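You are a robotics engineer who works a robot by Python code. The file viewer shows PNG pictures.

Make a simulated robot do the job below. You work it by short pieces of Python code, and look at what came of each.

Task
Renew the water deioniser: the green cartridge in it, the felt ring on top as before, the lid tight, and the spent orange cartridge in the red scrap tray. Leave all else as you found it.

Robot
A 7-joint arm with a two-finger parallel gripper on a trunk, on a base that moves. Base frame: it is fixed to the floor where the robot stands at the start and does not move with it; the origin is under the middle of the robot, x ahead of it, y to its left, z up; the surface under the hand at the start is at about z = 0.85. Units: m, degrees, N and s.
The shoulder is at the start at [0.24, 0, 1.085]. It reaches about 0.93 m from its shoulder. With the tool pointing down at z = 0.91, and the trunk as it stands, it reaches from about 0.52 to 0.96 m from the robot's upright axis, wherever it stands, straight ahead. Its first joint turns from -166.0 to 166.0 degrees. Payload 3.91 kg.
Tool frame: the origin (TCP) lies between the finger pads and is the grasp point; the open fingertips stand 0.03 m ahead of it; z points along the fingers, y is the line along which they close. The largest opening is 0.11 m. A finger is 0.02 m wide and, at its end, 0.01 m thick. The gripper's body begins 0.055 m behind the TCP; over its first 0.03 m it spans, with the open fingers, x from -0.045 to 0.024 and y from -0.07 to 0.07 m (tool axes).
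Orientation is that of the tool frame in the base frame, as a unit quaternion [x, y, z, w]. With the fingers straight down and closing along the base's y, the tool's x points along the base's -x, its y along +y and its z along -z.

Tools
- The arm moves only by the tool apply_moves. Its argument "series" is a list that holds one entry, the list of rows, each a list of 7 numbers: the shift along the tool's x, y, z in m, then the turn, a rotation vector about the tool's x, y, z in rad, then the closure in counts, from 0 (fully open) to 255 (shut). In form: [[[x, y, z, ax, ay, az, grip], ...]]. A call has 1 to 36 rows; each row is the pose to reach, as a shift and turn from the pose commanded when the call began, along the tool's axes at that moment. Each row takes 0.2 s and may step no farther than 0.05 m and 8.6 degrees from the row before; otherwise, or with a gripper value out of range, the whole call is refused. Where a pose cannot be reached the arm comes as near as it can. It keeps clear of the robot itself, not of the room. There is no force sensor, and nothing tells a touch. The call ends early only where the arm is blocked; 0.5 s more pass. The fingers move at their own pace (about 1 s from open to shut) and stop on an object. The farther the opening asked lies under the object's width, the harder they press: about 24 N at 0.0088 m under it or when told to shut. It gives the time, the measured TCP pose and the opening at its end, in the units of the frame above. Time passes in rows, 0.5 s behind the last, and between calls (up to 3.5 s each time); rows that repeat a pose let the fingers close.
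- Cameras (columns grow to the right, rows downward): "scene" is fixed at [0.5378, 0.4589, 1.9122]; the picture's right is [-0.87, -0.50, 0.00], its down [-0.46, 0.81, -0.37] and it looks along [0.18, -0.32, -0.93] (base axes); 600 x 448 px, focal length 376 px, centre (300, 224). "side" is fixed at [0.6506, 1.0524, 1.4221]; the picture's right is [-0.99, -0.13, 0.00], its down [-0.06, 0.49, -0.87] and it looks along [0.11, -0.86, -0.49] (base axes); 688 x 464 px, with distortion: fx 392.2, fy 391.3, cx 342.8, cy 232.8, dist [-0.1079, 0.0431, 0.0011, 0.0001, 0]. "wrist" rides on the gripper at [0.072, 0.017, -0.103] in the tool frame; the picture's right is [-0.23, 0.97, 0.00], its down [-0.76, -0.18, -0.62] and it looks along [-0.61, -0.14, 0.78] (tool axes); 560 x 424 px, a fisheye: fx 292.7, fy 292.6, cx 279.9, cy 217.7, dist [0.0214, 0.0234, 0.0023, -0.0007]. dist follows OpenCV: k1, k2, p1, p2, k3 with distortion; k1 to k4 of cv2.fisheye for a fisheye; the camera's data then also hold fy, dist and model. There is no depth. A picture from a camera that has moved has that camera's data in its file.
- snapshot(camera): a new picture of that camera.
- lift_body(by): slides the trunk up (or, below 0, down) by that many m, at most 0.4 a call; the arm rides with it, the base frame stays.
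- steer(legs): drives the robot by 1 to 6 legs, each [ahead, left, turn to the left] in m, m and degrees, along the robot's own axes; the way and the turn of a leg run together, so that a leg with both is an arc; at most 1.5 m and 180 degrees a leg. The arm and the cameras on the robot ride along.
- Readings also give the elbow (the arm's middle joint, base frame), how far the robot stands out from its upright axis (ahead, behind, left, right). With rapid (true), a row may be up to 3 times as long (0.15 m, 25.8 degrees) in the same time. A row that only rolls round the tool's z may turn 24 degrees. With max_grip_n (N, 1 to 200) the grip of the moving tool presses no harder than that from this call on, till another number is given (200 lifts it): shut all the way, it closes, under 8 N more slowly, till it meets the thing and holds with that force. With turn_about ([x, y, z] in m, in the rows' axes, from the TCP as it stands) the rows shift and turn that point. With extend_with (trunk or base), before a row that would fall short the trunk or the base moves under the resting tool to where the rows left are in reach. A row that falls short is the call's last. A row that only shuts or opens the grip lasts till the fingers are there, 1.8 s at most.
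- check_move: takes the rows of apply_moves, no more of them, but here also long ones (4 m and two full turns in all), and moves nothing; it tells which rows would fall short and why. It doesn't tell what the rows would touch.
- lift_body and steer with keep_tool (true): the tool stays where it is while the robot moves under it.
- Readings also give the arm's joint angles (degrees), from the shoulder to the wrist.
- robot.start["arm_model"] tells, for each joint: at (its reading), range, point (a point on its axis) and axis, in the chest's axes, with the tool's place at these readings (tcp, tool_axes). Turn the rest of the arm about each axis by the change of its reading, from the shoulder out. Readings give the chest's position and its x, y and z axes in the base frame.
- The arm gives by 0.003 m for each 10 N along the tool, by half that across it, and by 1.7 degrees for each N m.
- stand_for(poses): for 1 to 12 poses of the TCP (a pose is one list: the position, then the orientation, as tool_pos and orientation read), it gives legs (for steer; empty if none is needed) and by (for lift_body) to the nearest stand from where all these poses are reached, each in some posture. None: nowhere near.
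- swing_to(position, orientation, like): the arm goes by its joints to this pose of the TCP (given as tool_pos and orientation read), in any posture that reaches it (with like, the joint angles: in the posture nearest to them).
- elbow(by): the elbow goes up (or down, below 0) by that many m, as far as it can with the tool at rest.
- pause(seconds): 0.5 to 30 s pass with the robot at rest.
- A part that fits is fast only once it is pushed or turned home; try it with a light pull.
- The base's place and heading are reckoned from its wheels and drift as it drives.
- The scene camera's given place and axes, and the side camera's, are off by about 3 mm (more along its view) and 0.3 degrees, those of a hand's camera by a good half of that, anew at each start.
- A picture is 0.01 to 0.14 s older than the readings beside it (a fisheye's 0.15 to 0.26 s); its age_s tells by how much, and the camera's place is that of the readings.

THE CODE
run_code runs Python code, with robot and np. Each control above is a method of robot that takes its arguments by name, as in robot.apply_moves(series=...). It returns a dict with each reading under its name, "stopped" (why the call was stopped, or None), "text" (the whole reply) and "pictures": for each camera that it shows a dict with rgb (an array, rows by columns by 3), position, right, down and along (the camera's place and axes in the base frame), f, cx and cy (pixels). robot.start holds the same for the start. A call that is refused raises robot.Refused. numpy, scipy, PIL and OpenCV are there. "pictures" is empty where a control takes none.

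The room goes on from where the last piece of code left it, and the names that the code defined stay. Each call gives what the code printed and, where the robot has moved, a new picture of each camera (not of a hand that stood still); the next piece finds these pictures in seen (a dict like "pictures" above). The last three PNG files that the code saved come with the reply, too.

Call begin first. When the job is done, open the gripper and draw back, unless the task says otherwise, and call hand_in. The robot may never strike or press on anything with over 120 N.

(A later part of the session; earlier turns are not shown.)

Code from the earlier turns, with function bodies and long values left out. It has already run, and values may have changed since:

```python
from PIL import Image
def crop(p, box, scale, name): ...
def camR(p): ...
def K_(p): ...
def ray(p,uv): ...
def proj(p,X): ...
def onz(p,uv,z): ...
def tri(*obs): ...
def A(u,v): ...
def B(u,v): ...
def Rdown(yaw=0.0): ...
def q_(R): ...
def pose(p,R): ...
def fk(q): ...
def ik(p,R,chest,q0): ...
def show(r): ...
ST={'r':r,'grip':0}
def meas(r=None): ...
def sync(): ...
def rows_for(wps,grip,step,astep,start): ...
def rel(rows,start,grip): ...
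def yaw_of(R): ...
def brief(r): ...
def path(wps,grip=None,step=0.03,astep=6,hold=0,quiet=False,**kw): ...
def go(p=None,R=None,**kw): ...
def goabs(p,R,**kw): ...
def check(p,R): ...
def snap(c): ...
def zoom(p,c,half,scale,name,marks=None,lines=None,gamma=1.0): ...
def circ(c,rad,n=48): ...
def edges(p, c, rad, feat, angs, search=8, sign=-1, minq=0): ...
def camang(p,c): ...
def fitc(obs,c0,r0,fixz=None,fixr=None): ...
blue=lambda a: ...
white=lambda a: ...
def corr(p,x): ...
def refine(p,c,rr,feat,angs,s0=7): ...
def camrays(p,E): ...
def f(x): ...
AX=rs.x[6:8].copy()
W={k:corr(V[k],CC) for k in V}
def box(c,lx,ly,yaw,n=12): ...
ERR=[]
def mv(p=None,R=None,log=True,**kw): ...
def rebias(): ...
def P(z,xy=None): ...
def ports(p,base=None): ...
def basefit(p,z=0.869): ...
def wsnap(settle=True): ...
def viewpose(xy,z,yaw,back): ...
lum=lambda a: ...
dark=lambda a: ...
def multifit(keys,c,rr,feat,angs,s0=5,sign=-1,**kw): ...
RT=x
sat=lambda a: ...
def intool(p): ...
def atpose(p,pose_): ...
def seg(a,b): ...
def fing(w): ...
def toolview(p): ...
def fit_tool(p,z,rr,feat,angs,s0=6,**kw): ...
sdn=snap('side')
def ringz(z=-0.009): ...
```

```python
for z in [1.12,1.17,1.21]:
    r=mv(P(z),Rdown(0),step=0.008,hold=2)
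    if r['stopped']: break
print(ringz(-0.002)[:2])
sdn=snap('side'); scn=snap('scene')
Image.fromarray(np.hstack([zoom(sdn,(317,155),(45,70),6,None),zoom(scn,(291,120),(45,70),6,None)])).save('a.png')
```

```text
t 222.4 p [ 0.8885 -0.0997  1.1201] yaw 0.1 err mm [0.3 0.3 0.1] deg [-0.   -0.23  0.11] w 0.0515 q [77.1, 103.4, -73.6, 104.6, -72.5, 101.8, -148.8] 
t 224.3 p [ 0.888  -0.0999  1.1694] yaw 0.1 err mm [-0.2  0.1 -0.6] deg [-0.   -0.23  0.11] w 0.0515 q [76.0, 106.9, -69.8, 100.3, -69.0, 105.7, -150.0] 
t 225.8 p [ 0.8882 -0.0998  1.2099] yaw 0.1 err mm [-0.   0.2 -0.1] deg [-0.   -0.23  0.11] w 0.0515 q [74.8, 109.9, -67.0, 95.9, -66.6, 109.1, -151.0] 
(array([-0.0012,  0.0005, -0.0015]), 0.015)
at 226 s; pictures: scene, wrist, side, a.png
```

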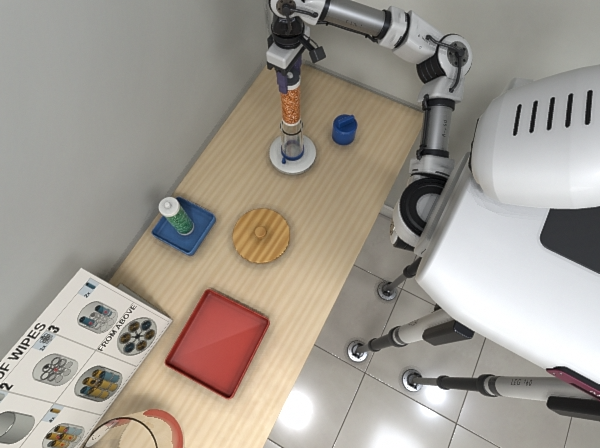

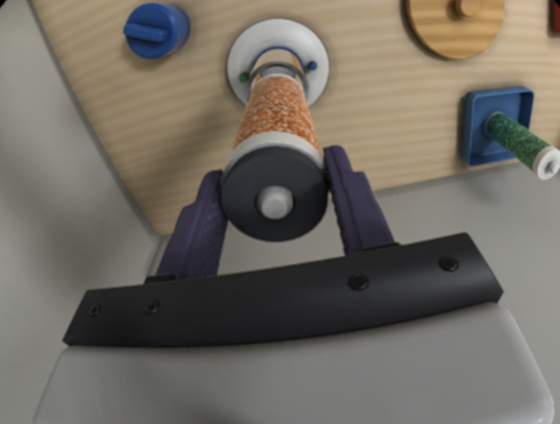

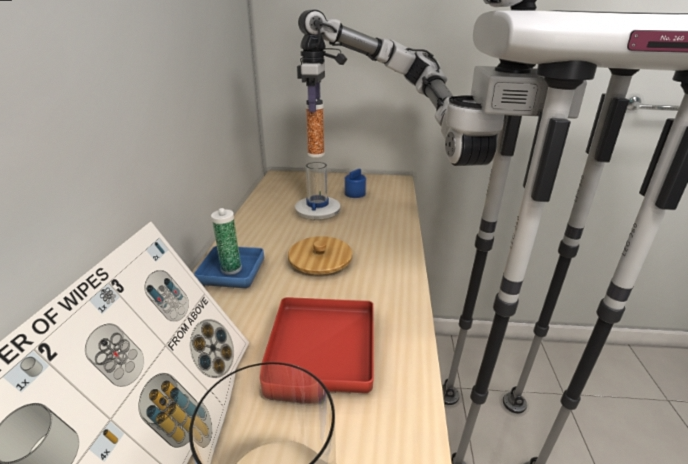

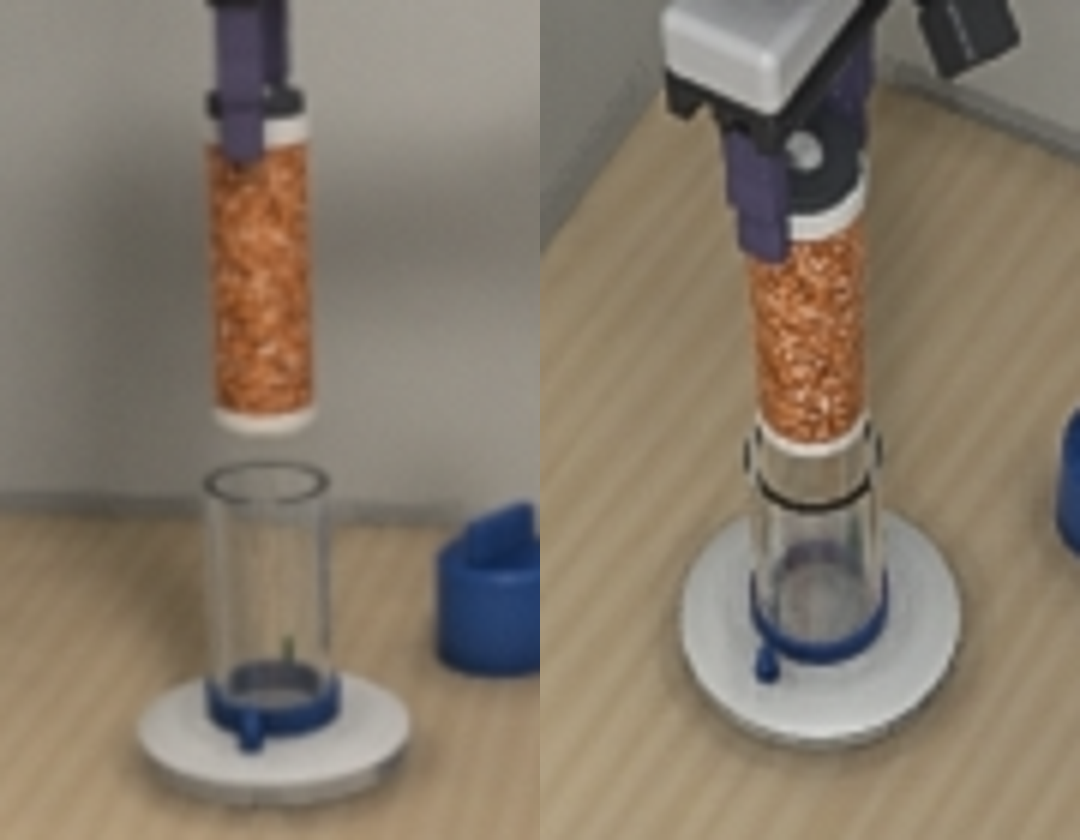

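```python
W['oheld']=wsnap()
OXY=np.array([0.77,0.02])
mv(P(1.205,OXY),Rdown(0),step=0.015,hold=1)
mv(P(1.045,OXY),Rdown(0),step=0.015,hold=2)
for z in [1.034,1.030,1.027,1.025,1.023,1.021,1.019,1.017,1.015]:
    r=mv(P(z,OXY),Rdown(0),step=0.002,hold=2,log=False)
    if r['tool_pos'][2]-z>0.0025: break
print(ringz(-0.002)[:2])
```

```text
t 229.6 p [0.7707 0.0197 1.2049] yaw -0.0 err mm [ 0.7 -0.3 -0.1] deg [-0.   -0.23  0.  ] w 0.0515 q [81.4, 112.5, -55.8, 122.5, -51.9, 103.4, -127.4] 
t 232.3 p [0.7709 0.0193 1.0456] yaw 0.1 err mm [ 0.9 -0.7  0.6] deg [-0.   -0.23  0.11] w 0.0515 q [81.9, 102.8, -75.6, 136.8, -70.9, 90.2, -123.6] 
t 234.0 p [0.7702 0.0196 1.0345] yaw 0.1 err mm [ 0.2 -0.4  0.5] deg [-0.   -0.23  0.11] w 0.0515 q [81.9, 102.1, -77.2, 137.5, -72.5, 89.4, -123.3] 
t 234.9 p [0.7714 0.0191 1.0278] yaw 0.1 err mm [ 1.4 -0.9 -2.2] deg [-0.   -0.23  0.11] w 0.0515 q [81.8, 101.9, -77.9, 137.7, -73.2, 89.1, -123.2] 
t 235.8 p [0.771  0.0198 1.0262] yaw 0.1 err mm [ 1.  -0.2 -0.8] deg [-0.   -0.23  0.11] w 0.0515 q [81.8, 101.7, -78.5, 137.8, -73.8, 88.9, -123.1] 
t 236.5 p [0.77   0.0192 1.0254] yaw 0.1 err mm [ 0.  -0.8  0.4] deg [-0.   -0.23  0.11] w 0.0515 q [81.8, 101.6, -78.8, 137.9, -74.1, 88.7, -123.1] 
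t 237.2 p [0.7708 0.0208 1.0226] yaw 0.1 err mm [ 0.8  0.8 -0.4] deg [-0.   -0.23  0.11] w 0.0515 q [81.7, 101.4, -79.1, 137.9, -74.4, 88.6, -123.0] 
t 237.9 p [0.7709 0.0206 1.0221] yaw 0.1 err mm [0.9 0.6 1.1] deg [-0.   -0.23  0.11] w 0.0515 q [81.7, 101.4, -79.2, 137.9, -74.5, 88.6, -123.0] 
t 238.6 p [0.7708 0.0205 1.0221] yaw 0.1 err mm [0.8 0.5 3.1] deg [ 0.11 -0.23  0.11] w 0.0515 q [81.7, 101.4, -79.3, 137.9, -74.5, 88.5, -123.1] 
(array([-0.0019,  0.0006, -0.0008]), 0.049)
at 239 s; pictures: scene, wrist, side
```

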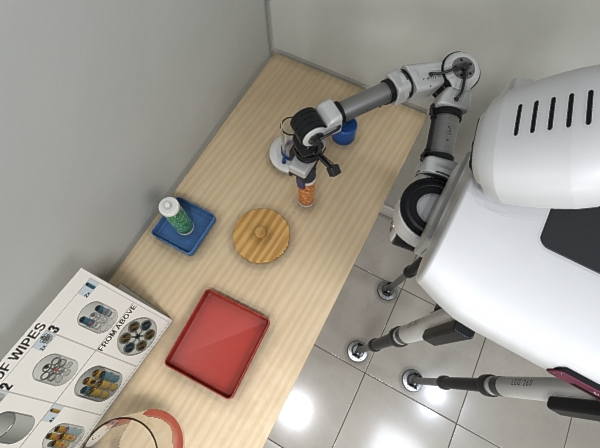

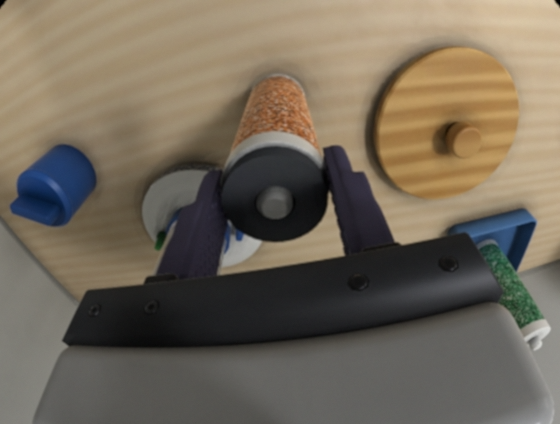

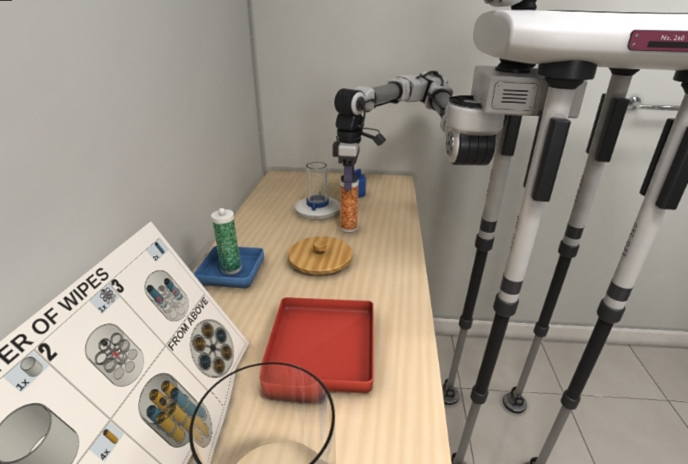

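```python
mv(P(1.0218,OXY),Rdown(0),hold=2,log=False)
mv(grip=125,log=False); mv(grip=60,log=False)
x,e,w=ringz(-0.002); print(x,e)
mv(P(1.065,OXY),Rdown(0),step=0.008,hold=2); 
x,e=fit_tool(wsnap(),-0.044,RT[3],dark,np.r_[85:276:5],fixr=RT[3]); print('ring',x,e)
mv(P(1.11,OXY),Rdown(0),step=0.02)
mv(P(1.11,AX+[0.04,0]),Rdown(0),step=0.025,hold=2); W['tube']=wsnap()
zoom(W['tube'],proj(W['tube'],P(0.96))[0],70,6,'a.png',gamma=0.8,lines=[circ(P(1.009),0.0325),circ(P(1.009),0.029)])
```

```text
t 239.8 p [0.7704 0.0213 1.0222] yaw -0.0 err mm [0.4 1.3 0.4] deg [-0.11 -0.23  0.  ] w 0.0515 q [81.7, 101.5, -79.2, 138.1, -74.6, 88.5, -122.8] 
t 240.6 p [0.7704 0.0213 1.0222] yaw -0.0 err mm [0.4 1.3 0.4] deg [-0.11 -0.23  0.  ] w 0.0562 q [81.7, 101.5, -79.2, 138.1, -74.6, 88.5, -122.8] 
t 241.4 p [0.7704 0.0213 1.0222] yaw -0.0 err mm [0.4 1.3 0.4] deg [-0.11 -0.23  0.  ] w 0.0844 q [81.7, 101.5, -79.2, 138.1, -74.6, 88.5, -122.8] 
[-0.0013  0.     -0.0013] 0.06
t 243.6 p [0.7697 0.0205 1.0658] yaw -0.0 err mm [-0.3  0.5  0.8] deg [-0.11 -0.23  0.  ] w 0.0844 q [82.1, 104.4, -72.5, 135.7, -67.7, 91.4, -124.0] 
ring [-0.0016  0.     -0.0439  0.0235] 0.068
t 245.2 p [0.7704 0.0196 1.1096] yaw -0.0 err mm [ 0.4 -0.4 -0.4] deg [-0.11 -0.23  0.  ] w 0.0844 q [82.1, 106.7, -66.2, 132.3, -61.9, 95.2, -125.1] 
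t 247.4 p [ 0.928  -0.0994  1.1115] yaw -0.0 err mm [-0.2  0.6  1.5] deg [-0.11 -0.11  0.  ] w 0.0844 q [71.7, 104.1, -77.7, 97.8, -74.3, 99.8, -151.2] 
a.png origin 196 -8 scale 6
at 248 s; pictures: scene, wrist, side, a.png
```

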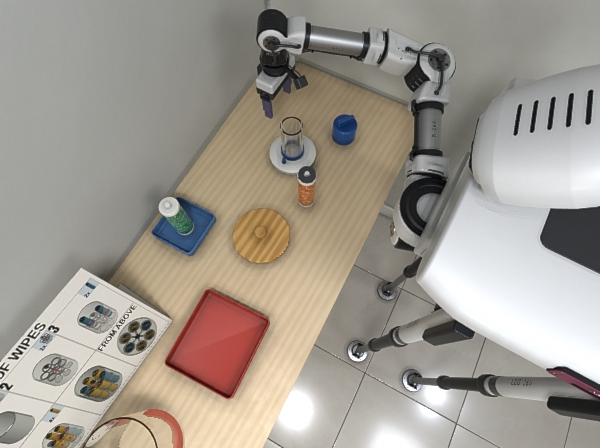

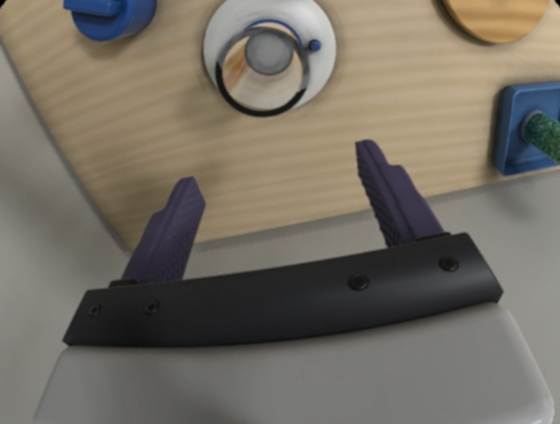

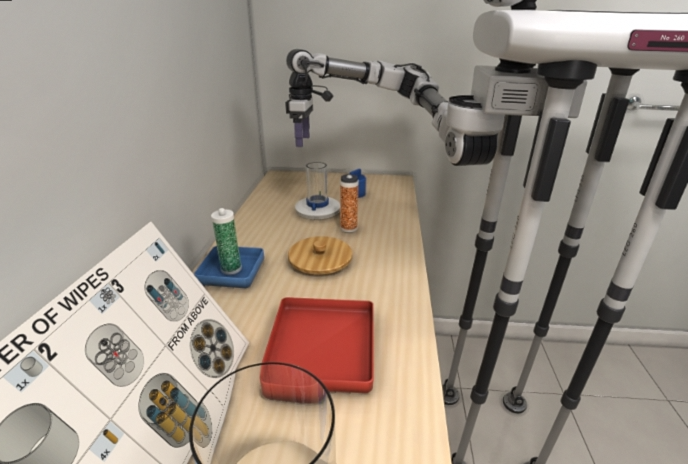

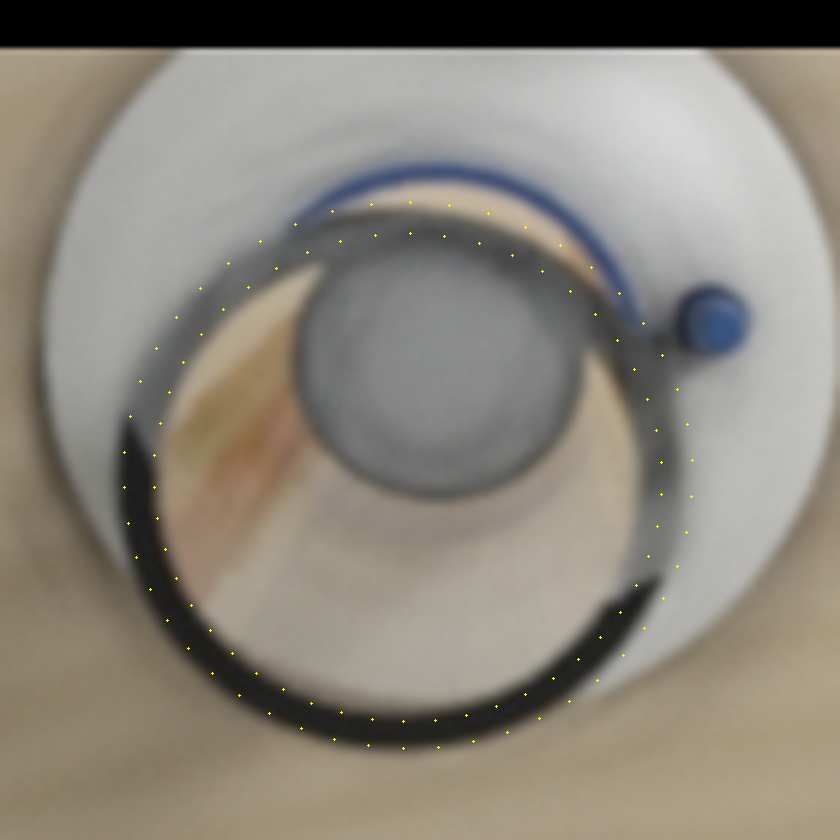

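```python
GXY=np.array([1.040,0.280])
mv(P(1.11,np.array([0.98,0.2])),Rdown(0),step=0.03)
mv(P(1.075,GXY),Rdown(0),step=0.015,hold=2)
W['gg0']=wsnap(); x,e=fit_tool(W['gg0'],-0.0605,0.0258,white,np.r_[80:281:5],fixr=0.0258); print(x,e,ST['r']['elbow'])
mv(P(1.03,GXY),Rdown(0),step=0.006,hold=2)
W['gg1']=wsnap(); x1,e=fit_tool(W['gg1'],-0.0155,0.0258,white,np.r_[80:281:5],fixr=0.0258); print(x1,e,ST['r']['elbow'])
Image.fromarray(np.hstack([zoom(toolview(W[k]),(280,150),(80,100),4,None,gamma=0.9,lines=[circ(v[:3],v[3]),circ(v[:3]-[0,0,0.157],v[3])]) for k,v in [('gg0',x),('gg1',x1)]])).save('a.png')
```

```text
t 250.5 p [0.9785 0.2012 1.1094] yaw -0.0 err mm [-1.5  1.2 -0.6] deg [-0.23 -0.23  0.  ] w 0.0844 q [34.4, 108.7, -83.7, 90.6, -71.4, 95.9, -121.9] 
t 252.8 p [1.0396 0.2805 1.0756] yaw -0.0 err mm [-0.4  0.5  0.6] deg [-0.11 -0.23  0.  ] w 0.0844 q [17.3, 105.0, -90.0, 71.5, -76.0, 94.7, -125.4] 
[-0.0002  0.0001 -0.0593  0.0258] 0.062 [0.801, 0.0098, 1.2394]
t 255.4 p [1.039  0.2802 1.0308] yaw -0.0 err mm [-1.   0.2  0.8] deg [-0.11 -0.23  0.  ] w 0.0844 q [18.0, 101.8, -92.1, 73.9, -78.3, 91.2, -124.3] 
[ 0.0006 -0.0002 -0.0163  0.0258] 0.063 [0.8083, -0.001, 1.2198]
at 256 s; pictures: scene, wrist, side, a.png
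```

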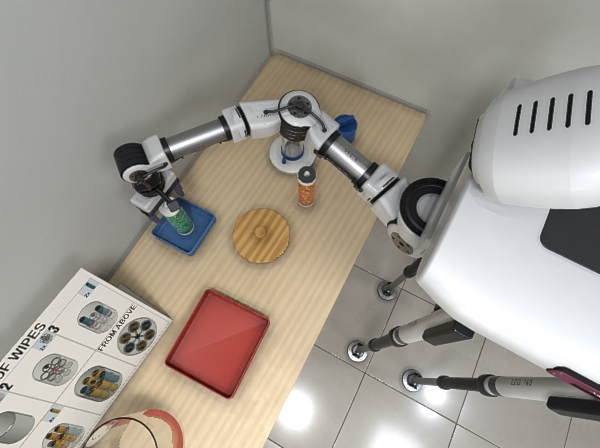

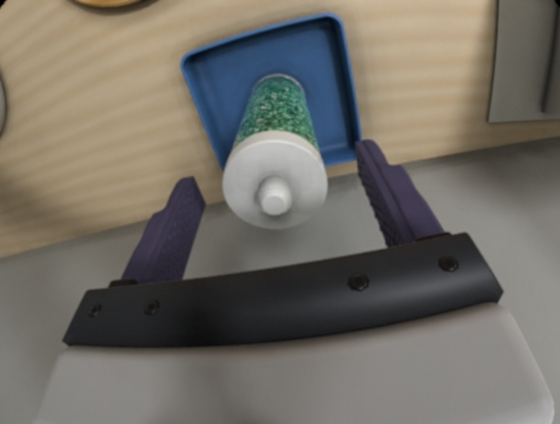

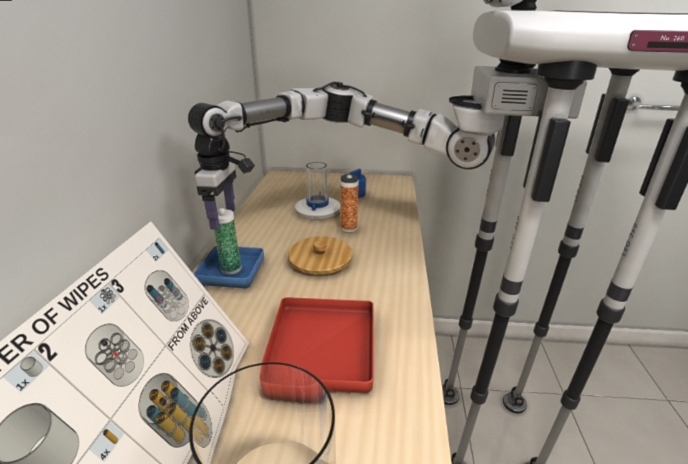

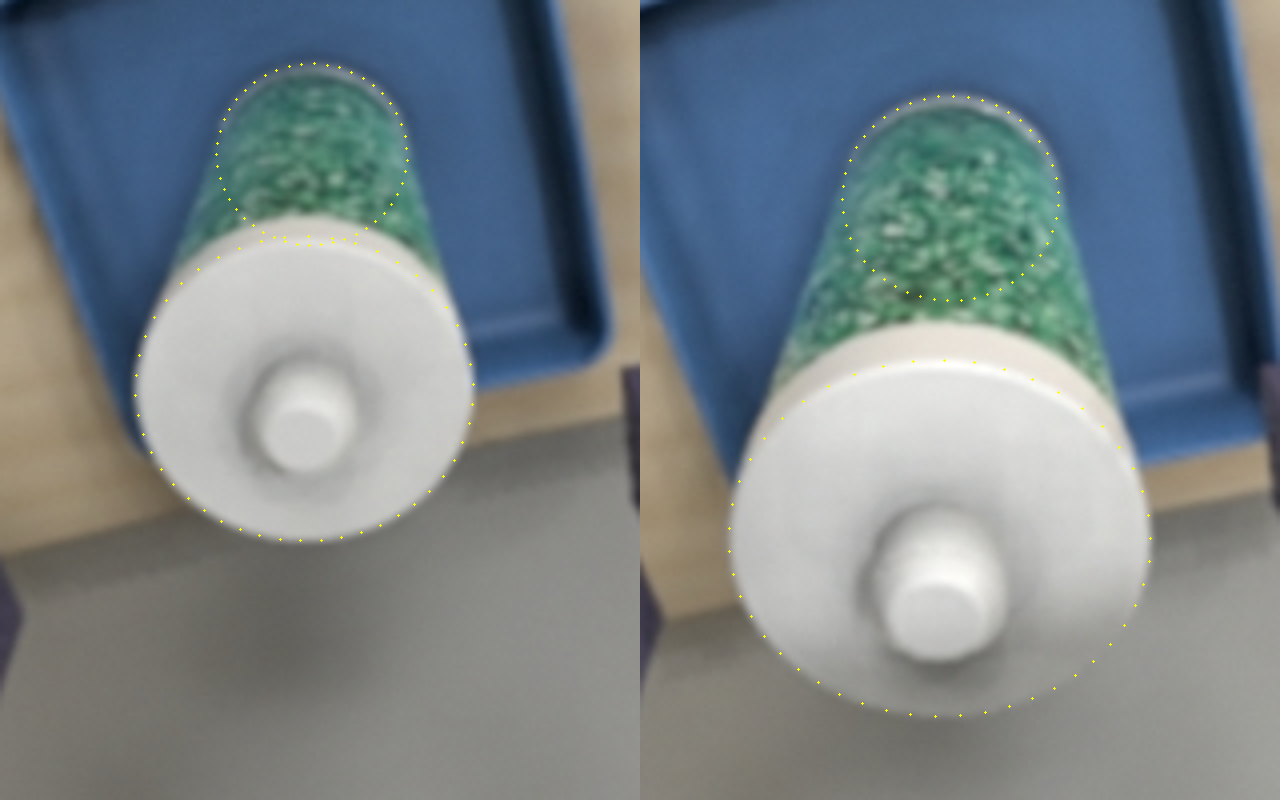

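```python
GXY=np.array([1.0405,0.280])
mv(P(1.026,GXY),Rdown(0),step=0.004,hold=2)
mv(grip=120,log=False); mv(grip=255,log=False); ST['r']=robot.pause(seconds=1.0)
def capfit():
    w=wsnap(); x,e=fit_tool(w,-0.012,0.0258,white,np.r_[110:251:5],s0=4,fixr=0.0258); return x[:3],e,w
print(capfit()[:2])
mv(P(1.04,GXY),Rdown(0),step=0.004,hold=2); print(capfit()[:2])
mv(P(1.10,GXY),Rdown(0),step=0.012,hold=2); x,e,w=capfit(); print(x,e); W['gheld']=w
Image.fromarray(np.hstack([zoom(toolview(W[k]),(277,150),(70,100),4,None,gamma=0.9,lines=[circ(np.array([0,0,-0.012]),0.0258),circ(np.array([0,0,-0.169]),0.0258)]) for k in ['oheld','gheld']])).save('a.png')
check(P(1.205,np.array([0.97,0.15])),Rdown(0))
```

```text
t 256.8 p [1.0397 0.2801 1.0248] yaw -0.0 err mm [-0.8  0.1 -1.2] deg [-0.11 -0.23  0.  ] w 0.0844 q [17.9, 101.4, -92.4, 73.7, -78.6, 90.9, -124.5] 
t 257.8 p [1.0396 0.2801 1.0249] yaw -0.0 err mm [-0.9  0.1 -1.1] deg [-0.11 -0.23  0.  ] w 0.0582 q [17.9, 101.4, -92.4, 73.7, -78.6, 90.9, -124.5] 
t 259.1 p [1.0396 0.2801 1.0249] yaw -0.0 err mm [-0.9  0.1 -1.1] deg [-0.11 -0.23  0.  ] w 0.0515 q [17.9, 101.4, -92.4, 73.7, -78.6, 90.9, -124.5] 
(array([ 0.0104, -0.0032, -0.0244]), 0.142)
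t 261.9 p [1.0398 0.2804 1.04  ] yaw -0.0 err mm [-0.7  0.4  0. ] deg [-0.11 -0.23  0.  ] w 0.0515 q [17.8, 102.5, -91.6, 73.3, -77.8, 92.0, -124.7] 
(array([-0.006 ,  0.0025, -0.0051]), 0.293)
t 263.9 p [1.04   0.2795 1.1015] yaw -0.0 err mm [-0.5 -0.5  1.5] deg [-0.11 -0.23  0.  ] w 0.0515 q [16.7, 106.7, -88.6, 69.4, -74.9, 97.0, -126.3] 
[-0.0125  0.0053  0.003 ] 0.254
every row is in reach
at 264 s; pictures: scene, wrist, side, a.png
```

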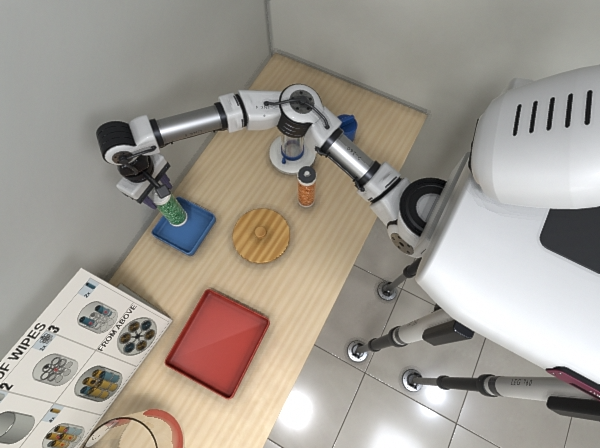

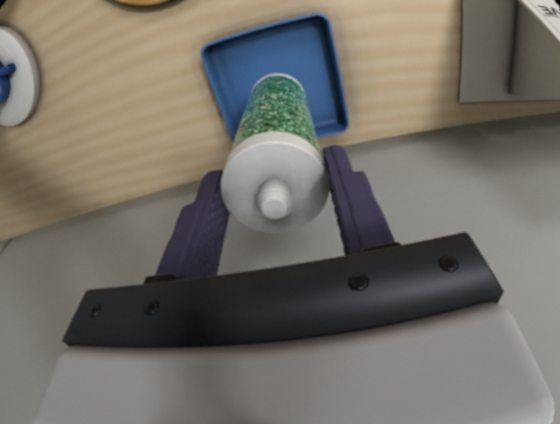

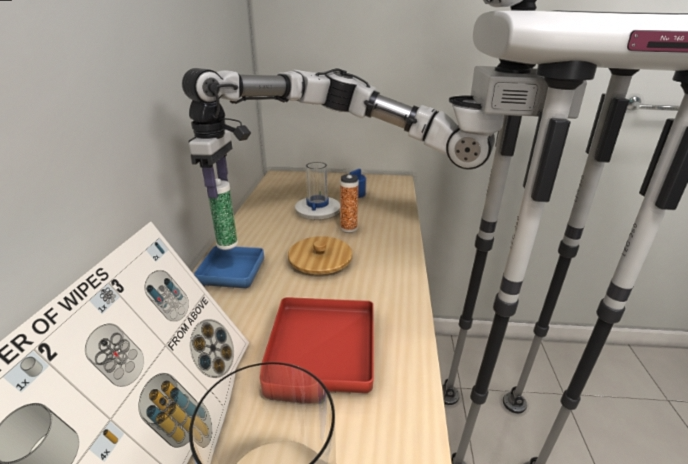

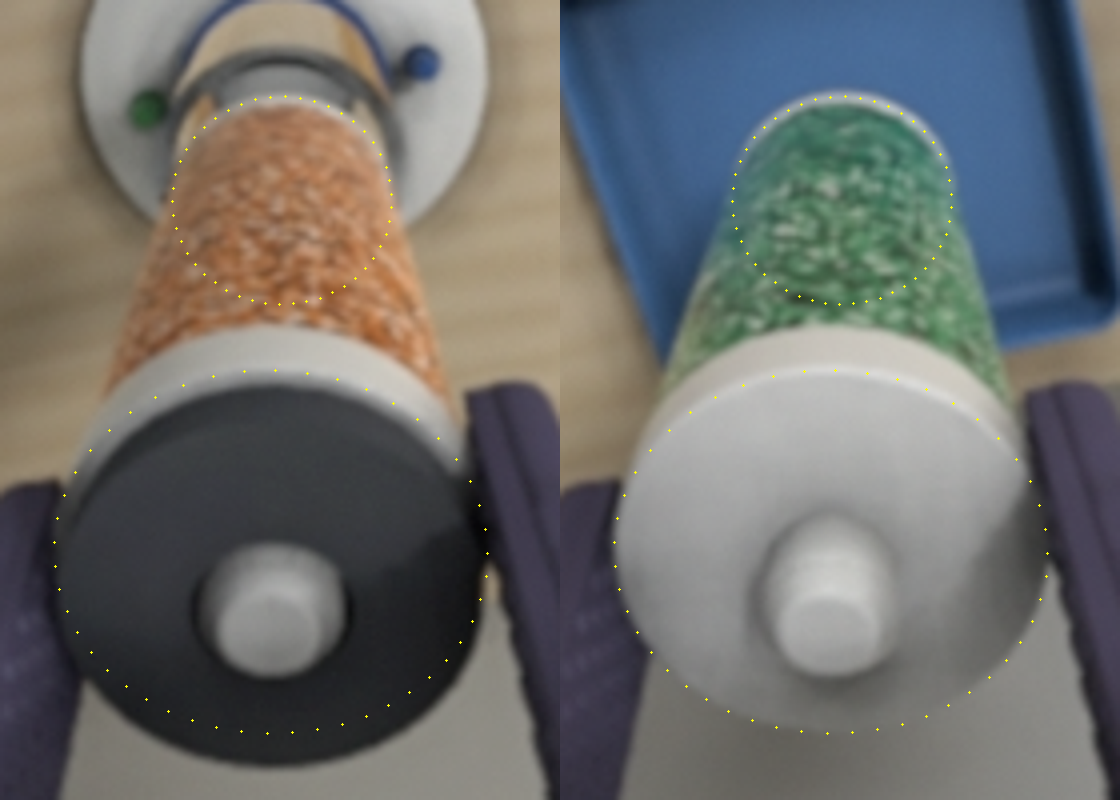

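```python
mv(P(1.205,np.array([0.97,0.15])),Rdown(0),step=0.02)
mv(P(1.21),Rdown(0),step=0.02,hold=2); W['gabove']=wsnap()
mv(P(1.188),Rdown(0),step=0.005,hold=2); W['gabove2']=wsnap()
sdn=snap('side'); scn=snap('scene')
Image.fromarray(np.hstack([zoom(toolview(W[k]),(277,100),(50,60),5,None,gamma=0.9) for k in ['oheld','gabove','gabove2']])).save('a.png')
Image.fromarray(np.hstack([zoom(sdn,(317,160),(30,40),10,None),zoom(scn,(291,125),(30,40),10,None)])).save('b.png')
print(np.array(ERR[-15:])[:,:3].mean(0)*1000)
```

```text
t 266.9 p [0.9694 0.1503 1.2066] yaw -0.0 err mm [-0.6  0.3  1.6] deg [-0.11 -0.23  0.  ] w 0.0515 q [39.9, 114.7, -76.2, 85.9, -65.7, 104.1, -128.1] 
t 270.3 p [ 0.8888 -0.1007  1.2101] yaw -0.0 err mm [ 0.6 -0.7  0.1] deg [-0.11 -0.23  0.  ] w 0.0515 q [74.5, 108.5, -66.1, 96.3, -67.8, 110.3, -150.4] 
t 272.2 p [ 0.8877 -0.1003  1.1886] yaw -0.0 err mm [-0.5 -0.3  0.6] deg [-0.11 -0.23  0.  ] w 0.0515 q [75.0, 106.6, -67.4, 98.7, -69.3, 108.6, -149.7] 
[-0.2711  0.0691  0.38  ]
at 273 s; pictures: scene, wrist, side, a.png, b.png
```

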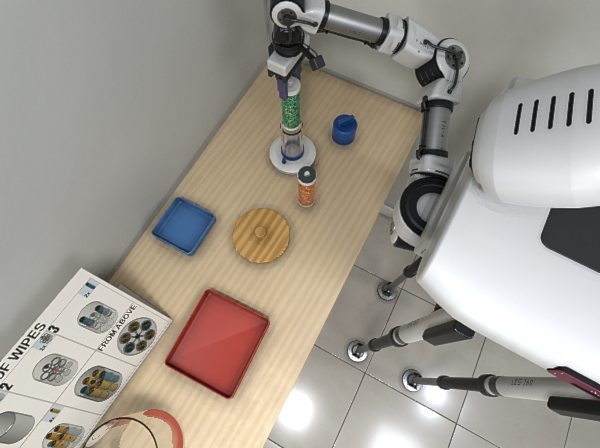

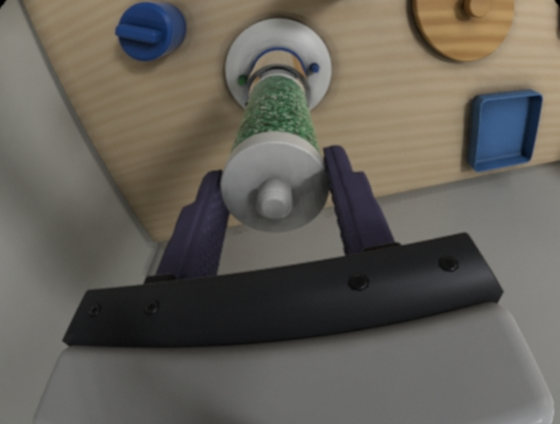

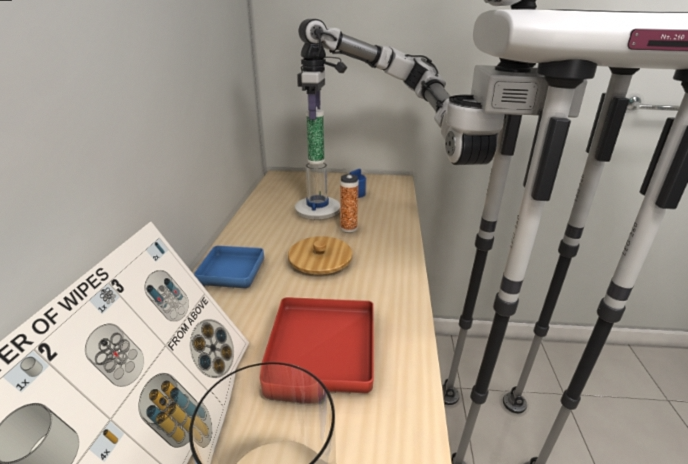

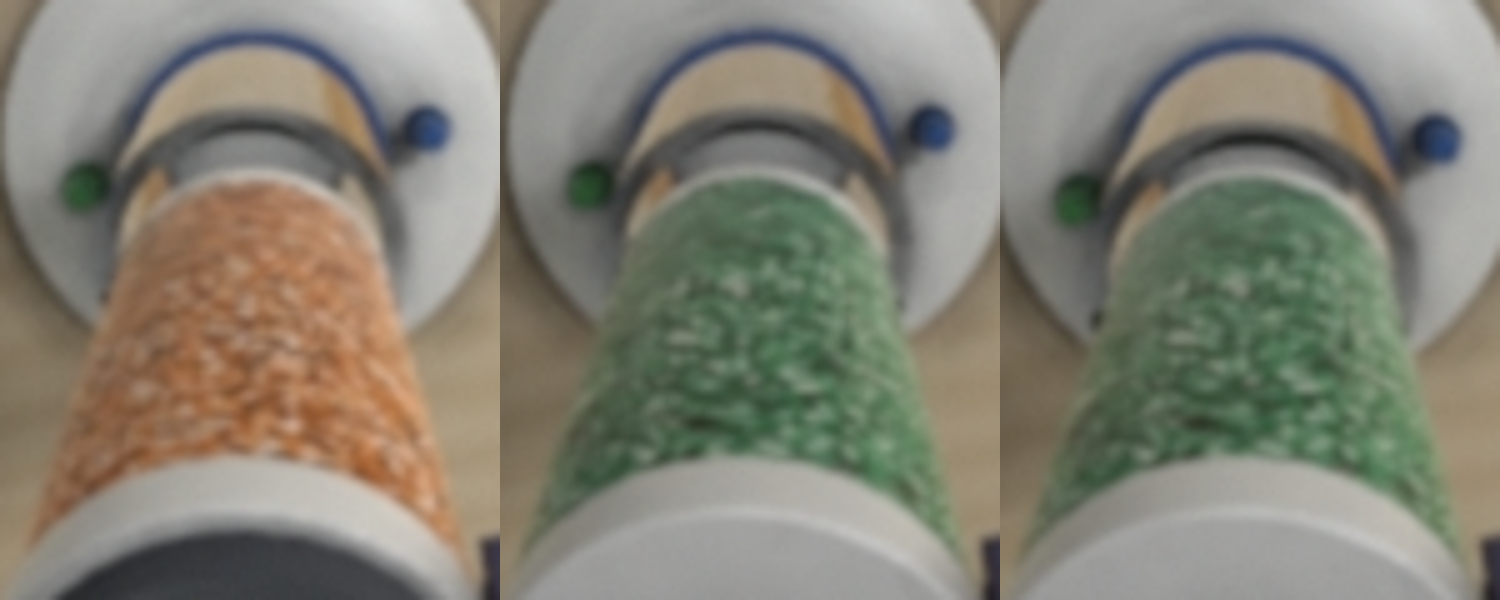

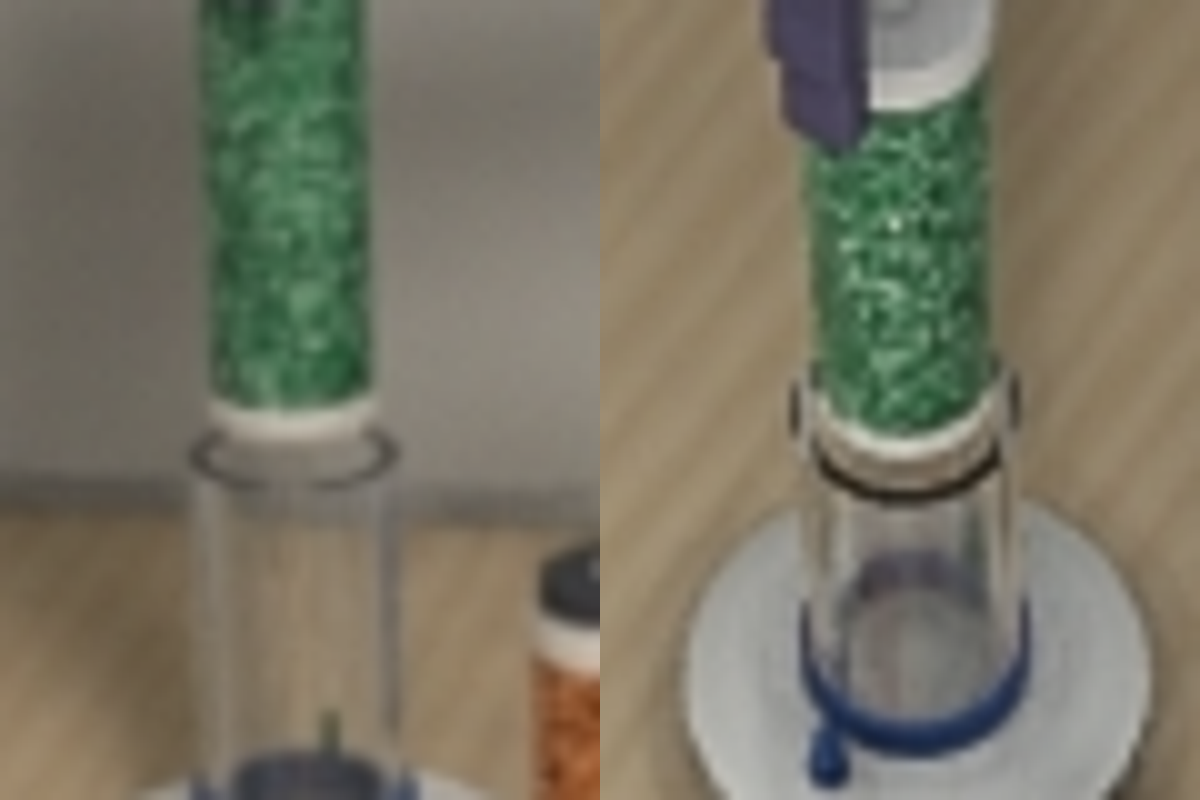

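```python
IXY=AX+[0.0005,0]
ok=True
for z in [1.182,1.178,1.174,1.170,1.165,1.155]:
    r=mv(P(z,IXY),Rdown(0),step=0.002,hold=2,log=False)
    if r['stopped'] or r['tool_pos'][2]-z>0.003: ok=False; break
W['gin']=wsnap(); sdn=snap('side')
Image.fromarray(np.hstack([zoom(toolview(W['gin']),(277,150),(70,100),4,None,gamma=0.9,lines=[circ(np.array([0,0,-0.012]),0.0258)]),zoom(sdn,(317,160),(35,50),8,None)])).save('a.png')
```

```text
t 274.0 p [ 0.8882 -0.1004  1.1828] yaw -0.0 err mm [-0.5 -0.4  0.8] deg [-0.11 -0.23  0.  ] w 0.0515 q [75.1, 106.1, -67.8, 99.3, -69.7, 108.1, -149.6] 
t 274.9 p [ 0.8892 -0.0999  1.1797] yaw -0.0 err mm [0.5 0.1 1.7] deg [-0.11 -0.23  0.  ] w 0.0515 q [75.2, 105.8, -68.1, 99.5, -70.0, 107.9, -149.5] 
t 275.8 p [ 0.8894 -0.0993  1.1736] yaw -0.0 err mm [ 0.7  0.7 -0.4] deg [-0.11 -0.23  0.  ] w 0.0515 q [75.2, 105.5, -68.4, 100.1, -70.2, 107.5, -149.2] 
t 276.7 p [ 0.8891 -0.1005  1.1702] yaw -0.0 err mm [ 0.4 -0.5  0.2] deg [-0.11 -0.23  0.  ] w 0.0515 q [75.4, 105.1, -68.6, 100.5, -70.5, 107.2, -149.2] 
t 277.8 p [ 0.889  -0.0996  1.1659] yaw -0.0 err mm [0.3 0.4 0.9] deg [-0.11 -0.23  0.  ] w 0.0515 q [75.4, 104.8, -69.0, 100.8, -70.9, 106.9, -149.1] 
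t 279.3 p [ 0.8884 -0.0998  1.1551] yaw -0.0 err mm [-0.3  0.2  0.1] deg [-0.11 -0.23  0.  ] w 0.0515 q [75.7, 103.9, -69.7, 101.9, -71.7, 106.2, -148.9]
at 280 s; pictures: scene, wrist, side, a.png
```

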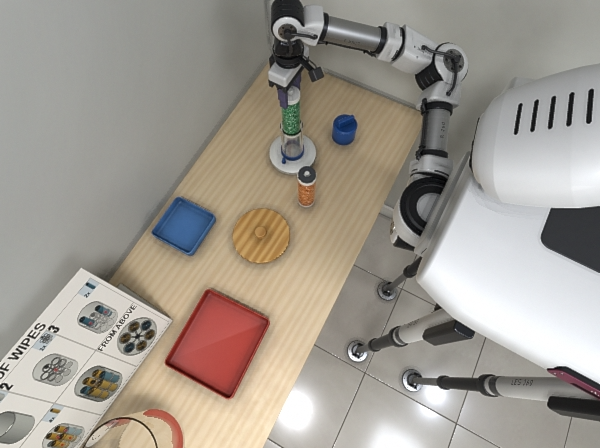

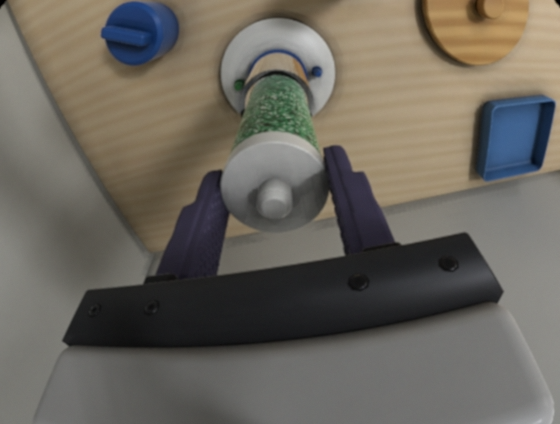

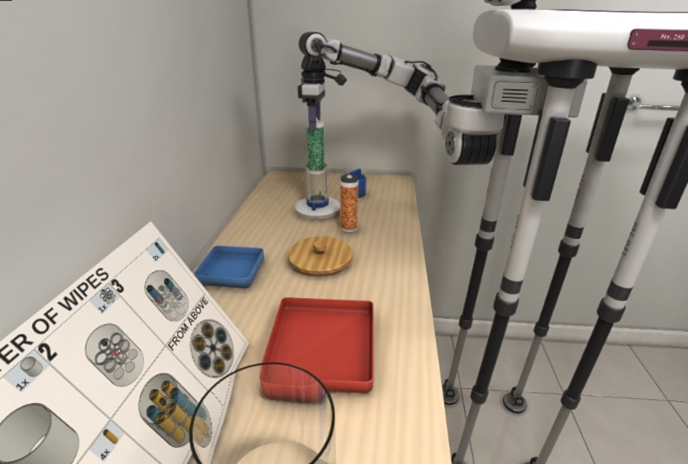

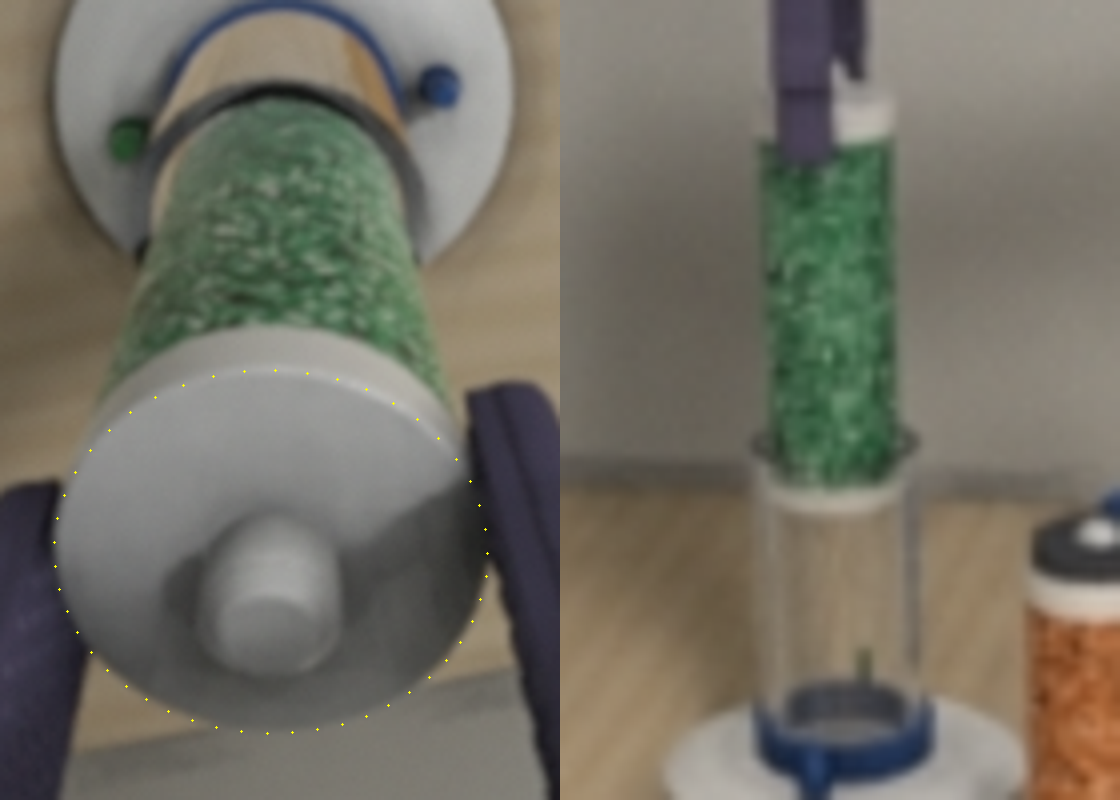

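```python
ok=True
for z in [1.13,1.105,1.08,1.06,1.053]:
    r=mv(P(z,IXY),Rdown(0),step=0.005,hold=2,log=False)
    if r['stopped'] or r['tool_pos'][2]-z>0.003: ok=False; break
if ok:
    for z in [1.049,1.047,1.045,1.043]:
        r=mv(P(z,IXY),Rdown(0),step=0.002,hold=2,log=False)
        if r['stopped'] or r['tool_pos'][2]-z>0.0028: break
W['gseat']=wsnap()
Image.fromarray(np.hstack([zoom(toolview(W[k]),(277,150),(70,100),4,None,gamma=0.9,lines=[circ(np.array([0,0,-0.012]),0.0258)]) for k in ['o0','gseat']])).save('a.png')
```

```text
t 281.3 p [ 0.8897 -0.1003  1.1309] yaw -0.0 err mm [ 1.  -0.3  0.9] deg [-0.11 -0.23  0.  ] w 0.0515 q [77.4, 105.8, -74.2, 103.8, -70.7, 100.8, -149.7] 
t 283.0 p [ 0.889  -0.1004  1.1042] yaw -0.0 err mm [ 0.3 -0.4 -0.8] deg [-0.11 -0.23  0.  ] w 0.0515 q [77.8, 103.9, -76.2, 105.9, -72.8, 98.9, -149.0] 
t 284.5 p [ 0.8889 -0.0993  1.0795] yaw -0.0 err mm [ 0.2  0.7 -0.5] deg [-0.11 -0.23  0.  ] w 0.0515 q [78.0, 102.2, -78.3, 107.5, -75.0, 97.1, -148.5] 
t 285.8 p [ 0.8884 -0.0989  1.0603] yaw -0.0 err mm [-0.3  1.1  0.3] deg [-0.11 -0.23  0.  ] w 0.0515 q [78.2, 100.7, -80.1, 108.5, -76.9, 95.7, -148.2] 
t 286.7 p [ 0.889  -0.1     1.0539] yaw -0.0 err mm [ 0.3 -0.   0.9] deg [-0.11 -0.23  0.  ] w 0.0515 q [78.2, 100.2, -80.8, 108.8, -77.5, 95.2, -148.2] 
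t 287.6 p [ 0.887  -0.099   1.0501] yaw -0.0 err mm [-1.7  1.   1.1] deg [-0.11 -0.23  0.  ] w 0.0515 q [78.4, 99.9, -81.1, 109.2, -77.8, 94.9, -148.0] 
t 288.3 p [ 0.8887 -0.0999  1.0474] yaw -0.0 err mm [-0.   0.1  0.4] deg [-0.11 -0.23  0.  ] w 0.0515 q [78.3, 99.8, -81.3, 109.3, -78.0, 94.7, -148.0] 
t 289.0 p [ 0.8895 -0.0993  1.0452] yaw -0.0 err mm [0.8 0.7 0.2] deg [-0.11 -0.23  0.  ] w 0.0515 q [78.3, 99.7, -81.4, 109.3, -78.2, 94.6, -148.0] 
t 289.7 p [ 0.8895 -0.0993  1.0452] yaw -0.0 err mm [0.8 0.7 2.2] deg [-0.11 -0.23  0.  ] w 0.0515 q [78.3, 99.6, -81.5, 109.3, -78.2, 94.6, -148.0]
at 290 s; pictures: scene, wrist, side, a.png
```

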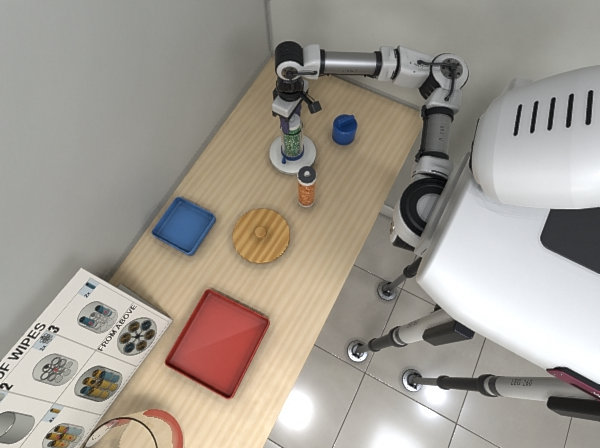

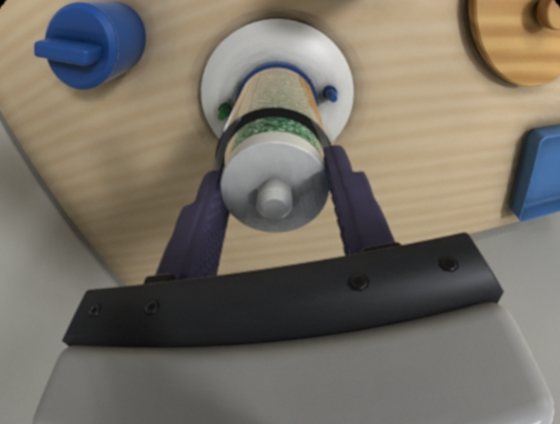

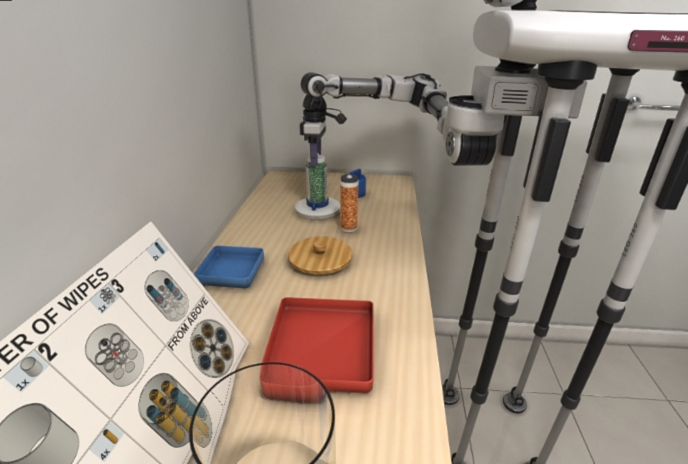

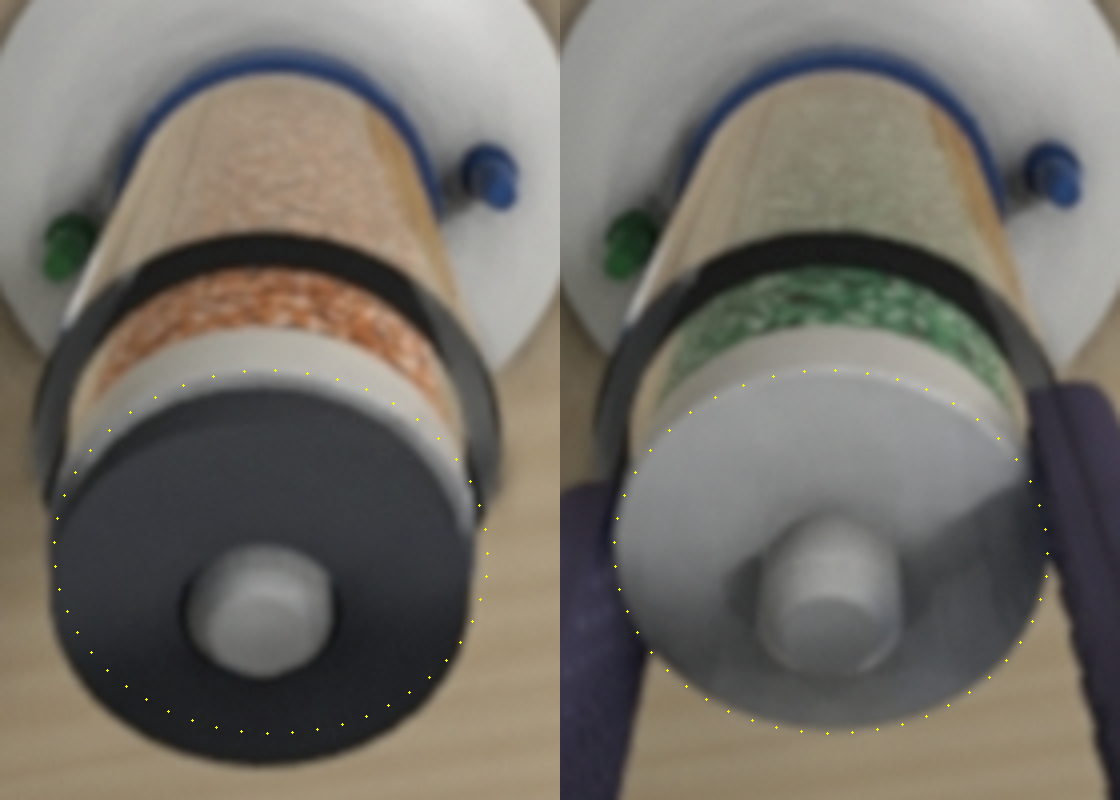

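```python
mv(P(1.045,IXY),Rdown(0),hold=2,log=False)
mv(grip=125,log=False); mv(grip=80,log=False)
mv(P(1.066,IXY),Rdown(0),step=0.006,hold=2); W['gr0']=wsnap()
print('green cap in tool',fit_tool(W['gr0'],-0.032,0.0258,sat,np.r_[95:266:5],fixr=0.0258))
mv(P(1.086,IXY),Rdown(0),step=0.006,hold=2); W['gr1']=wsnap()
print('green cap in tool',fit_tool(W['gr1'],-0.052,0.0258,sat,np.r_[95:266:5],fixr=0.0258))
mv(P(1.11,IXY),Rdown(0),step=0.02)
mv(P(1.10,OXY),Rdown(0),step=0.025,hold=1)
mv(P(1.06,OXY),Rdown(0),step=0.01,hold=2)
mv(P(1.0425,OXY),Rdown(0),step=0.005,hold=2)
W['ring0']=wsnap(); x,e=fit_tool(W['ring0'],-0.022,RT[3],dark,np.r_[85:276:5],fixr=RT[3]); print('ring',x,e)
zoom(toolview(W['ring0']),(277,160),(100,70),5,'a.png',gamma=0.7,lines=[circ(x[:3],x[3])])
```

```text
t 290.9 p [ 0.8895 -0.0994  1.0452] yaw -0.0 err mm [0.8 0.6 0.2] deg [-0.11 -0.23  0.  ] w 0.0515 q [78.3, 99.7, -81.4, 109.3, -78.2, 94.6, -148.0] 
t 291.8 p [ 0.8879 -0.0998  1.0457] yaw -0.0 err mm [-0.8  0.2  0.7] deg [-0.11 -0.23  0.  ] w 0.0563 q [78.3, 99.6, -81.5, 109.3, -78.3, 94.6, -148.0] 
t 292.6 p [ 0.888  -0.0998  1.0456] yaw -0.0 err mm [-0.7  0.2  0.6] deg [-0.11 -0.23  0.  ] w 0.0754 q [78.3, 99.6, -81.5, 109.3, -78.3, 94.6, -148.0] 
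t 293.9 p [ 0.8891 -0.0996  1.0665] yaw -0.0 err mm [0.4 0.4 0.5] deg [-0.11 -0.23  0.  ] w 0.0754 q [78.1, 101.1, -79.5, 108.2, -76.3, 96.2, -148.3] 
green cap in tool (array([-0.0011,  0.0002, -0.0322,  0.0258]), 0.065)
t 295.7 p [ 0.8883 -0.1     1.0869] yaw -0.0 err mm [-0.4 -0.   0.9] deg [-0.11 -0.23  0.  ] w 0.0754 q [77.9, 102.4, -77.7, 107.1, -74.6, 97.7, -148.6] 
green cap in tool (array([-0.0015, -0.    , -0.051 ,  0.0258]), 0.074)
t 297.1 p [ 0.888  -0.0996  1.1102] yaw -0.0 err mm [-0.7  0.4  0.2] deg [-0.11 -0.23  0.  ] w 0.0754 q [77.6, 104.1, -75.6, 105.6, -72.5, 99.5, -149.0] 
t 299.1 p [0.7703 0.0198 1.1003] yaw -0.0 err mm [ 0.3 -0.2  0.3] deg [-0.11 -0.23  0.  ] w 0.0754 q [82.1, 106.2, -67.6, 133.2, -63.2, 94.3, -124.8] 
t 300.5 p [0.7705 0.0201 1.0595] yaw -0.0 err mm [ 0.5  0.1 -0.5] deg [-0.11 -0.23  0.  ] w 0.0754 q [82.3, 104.3, -73.4, 136.0, -68.5, 90.8, -124.2] 
t 301.8 p [0.7704 0.0205 1.0425] yaw -0.0 err mm [0.4 0.5 0. ] deg [-0.11 -0.23  0.  ] w 0.0754 q [82.1, 103.3, -76.0, 137.0, -71.0, 89.5, -123.7] 
ring [-0.0016  0.0008 -0.0215  0.0235] 0.065
a.png origin 177 90 scale 5
at 302 s; pictures: scene, wrist, side, a.png
```

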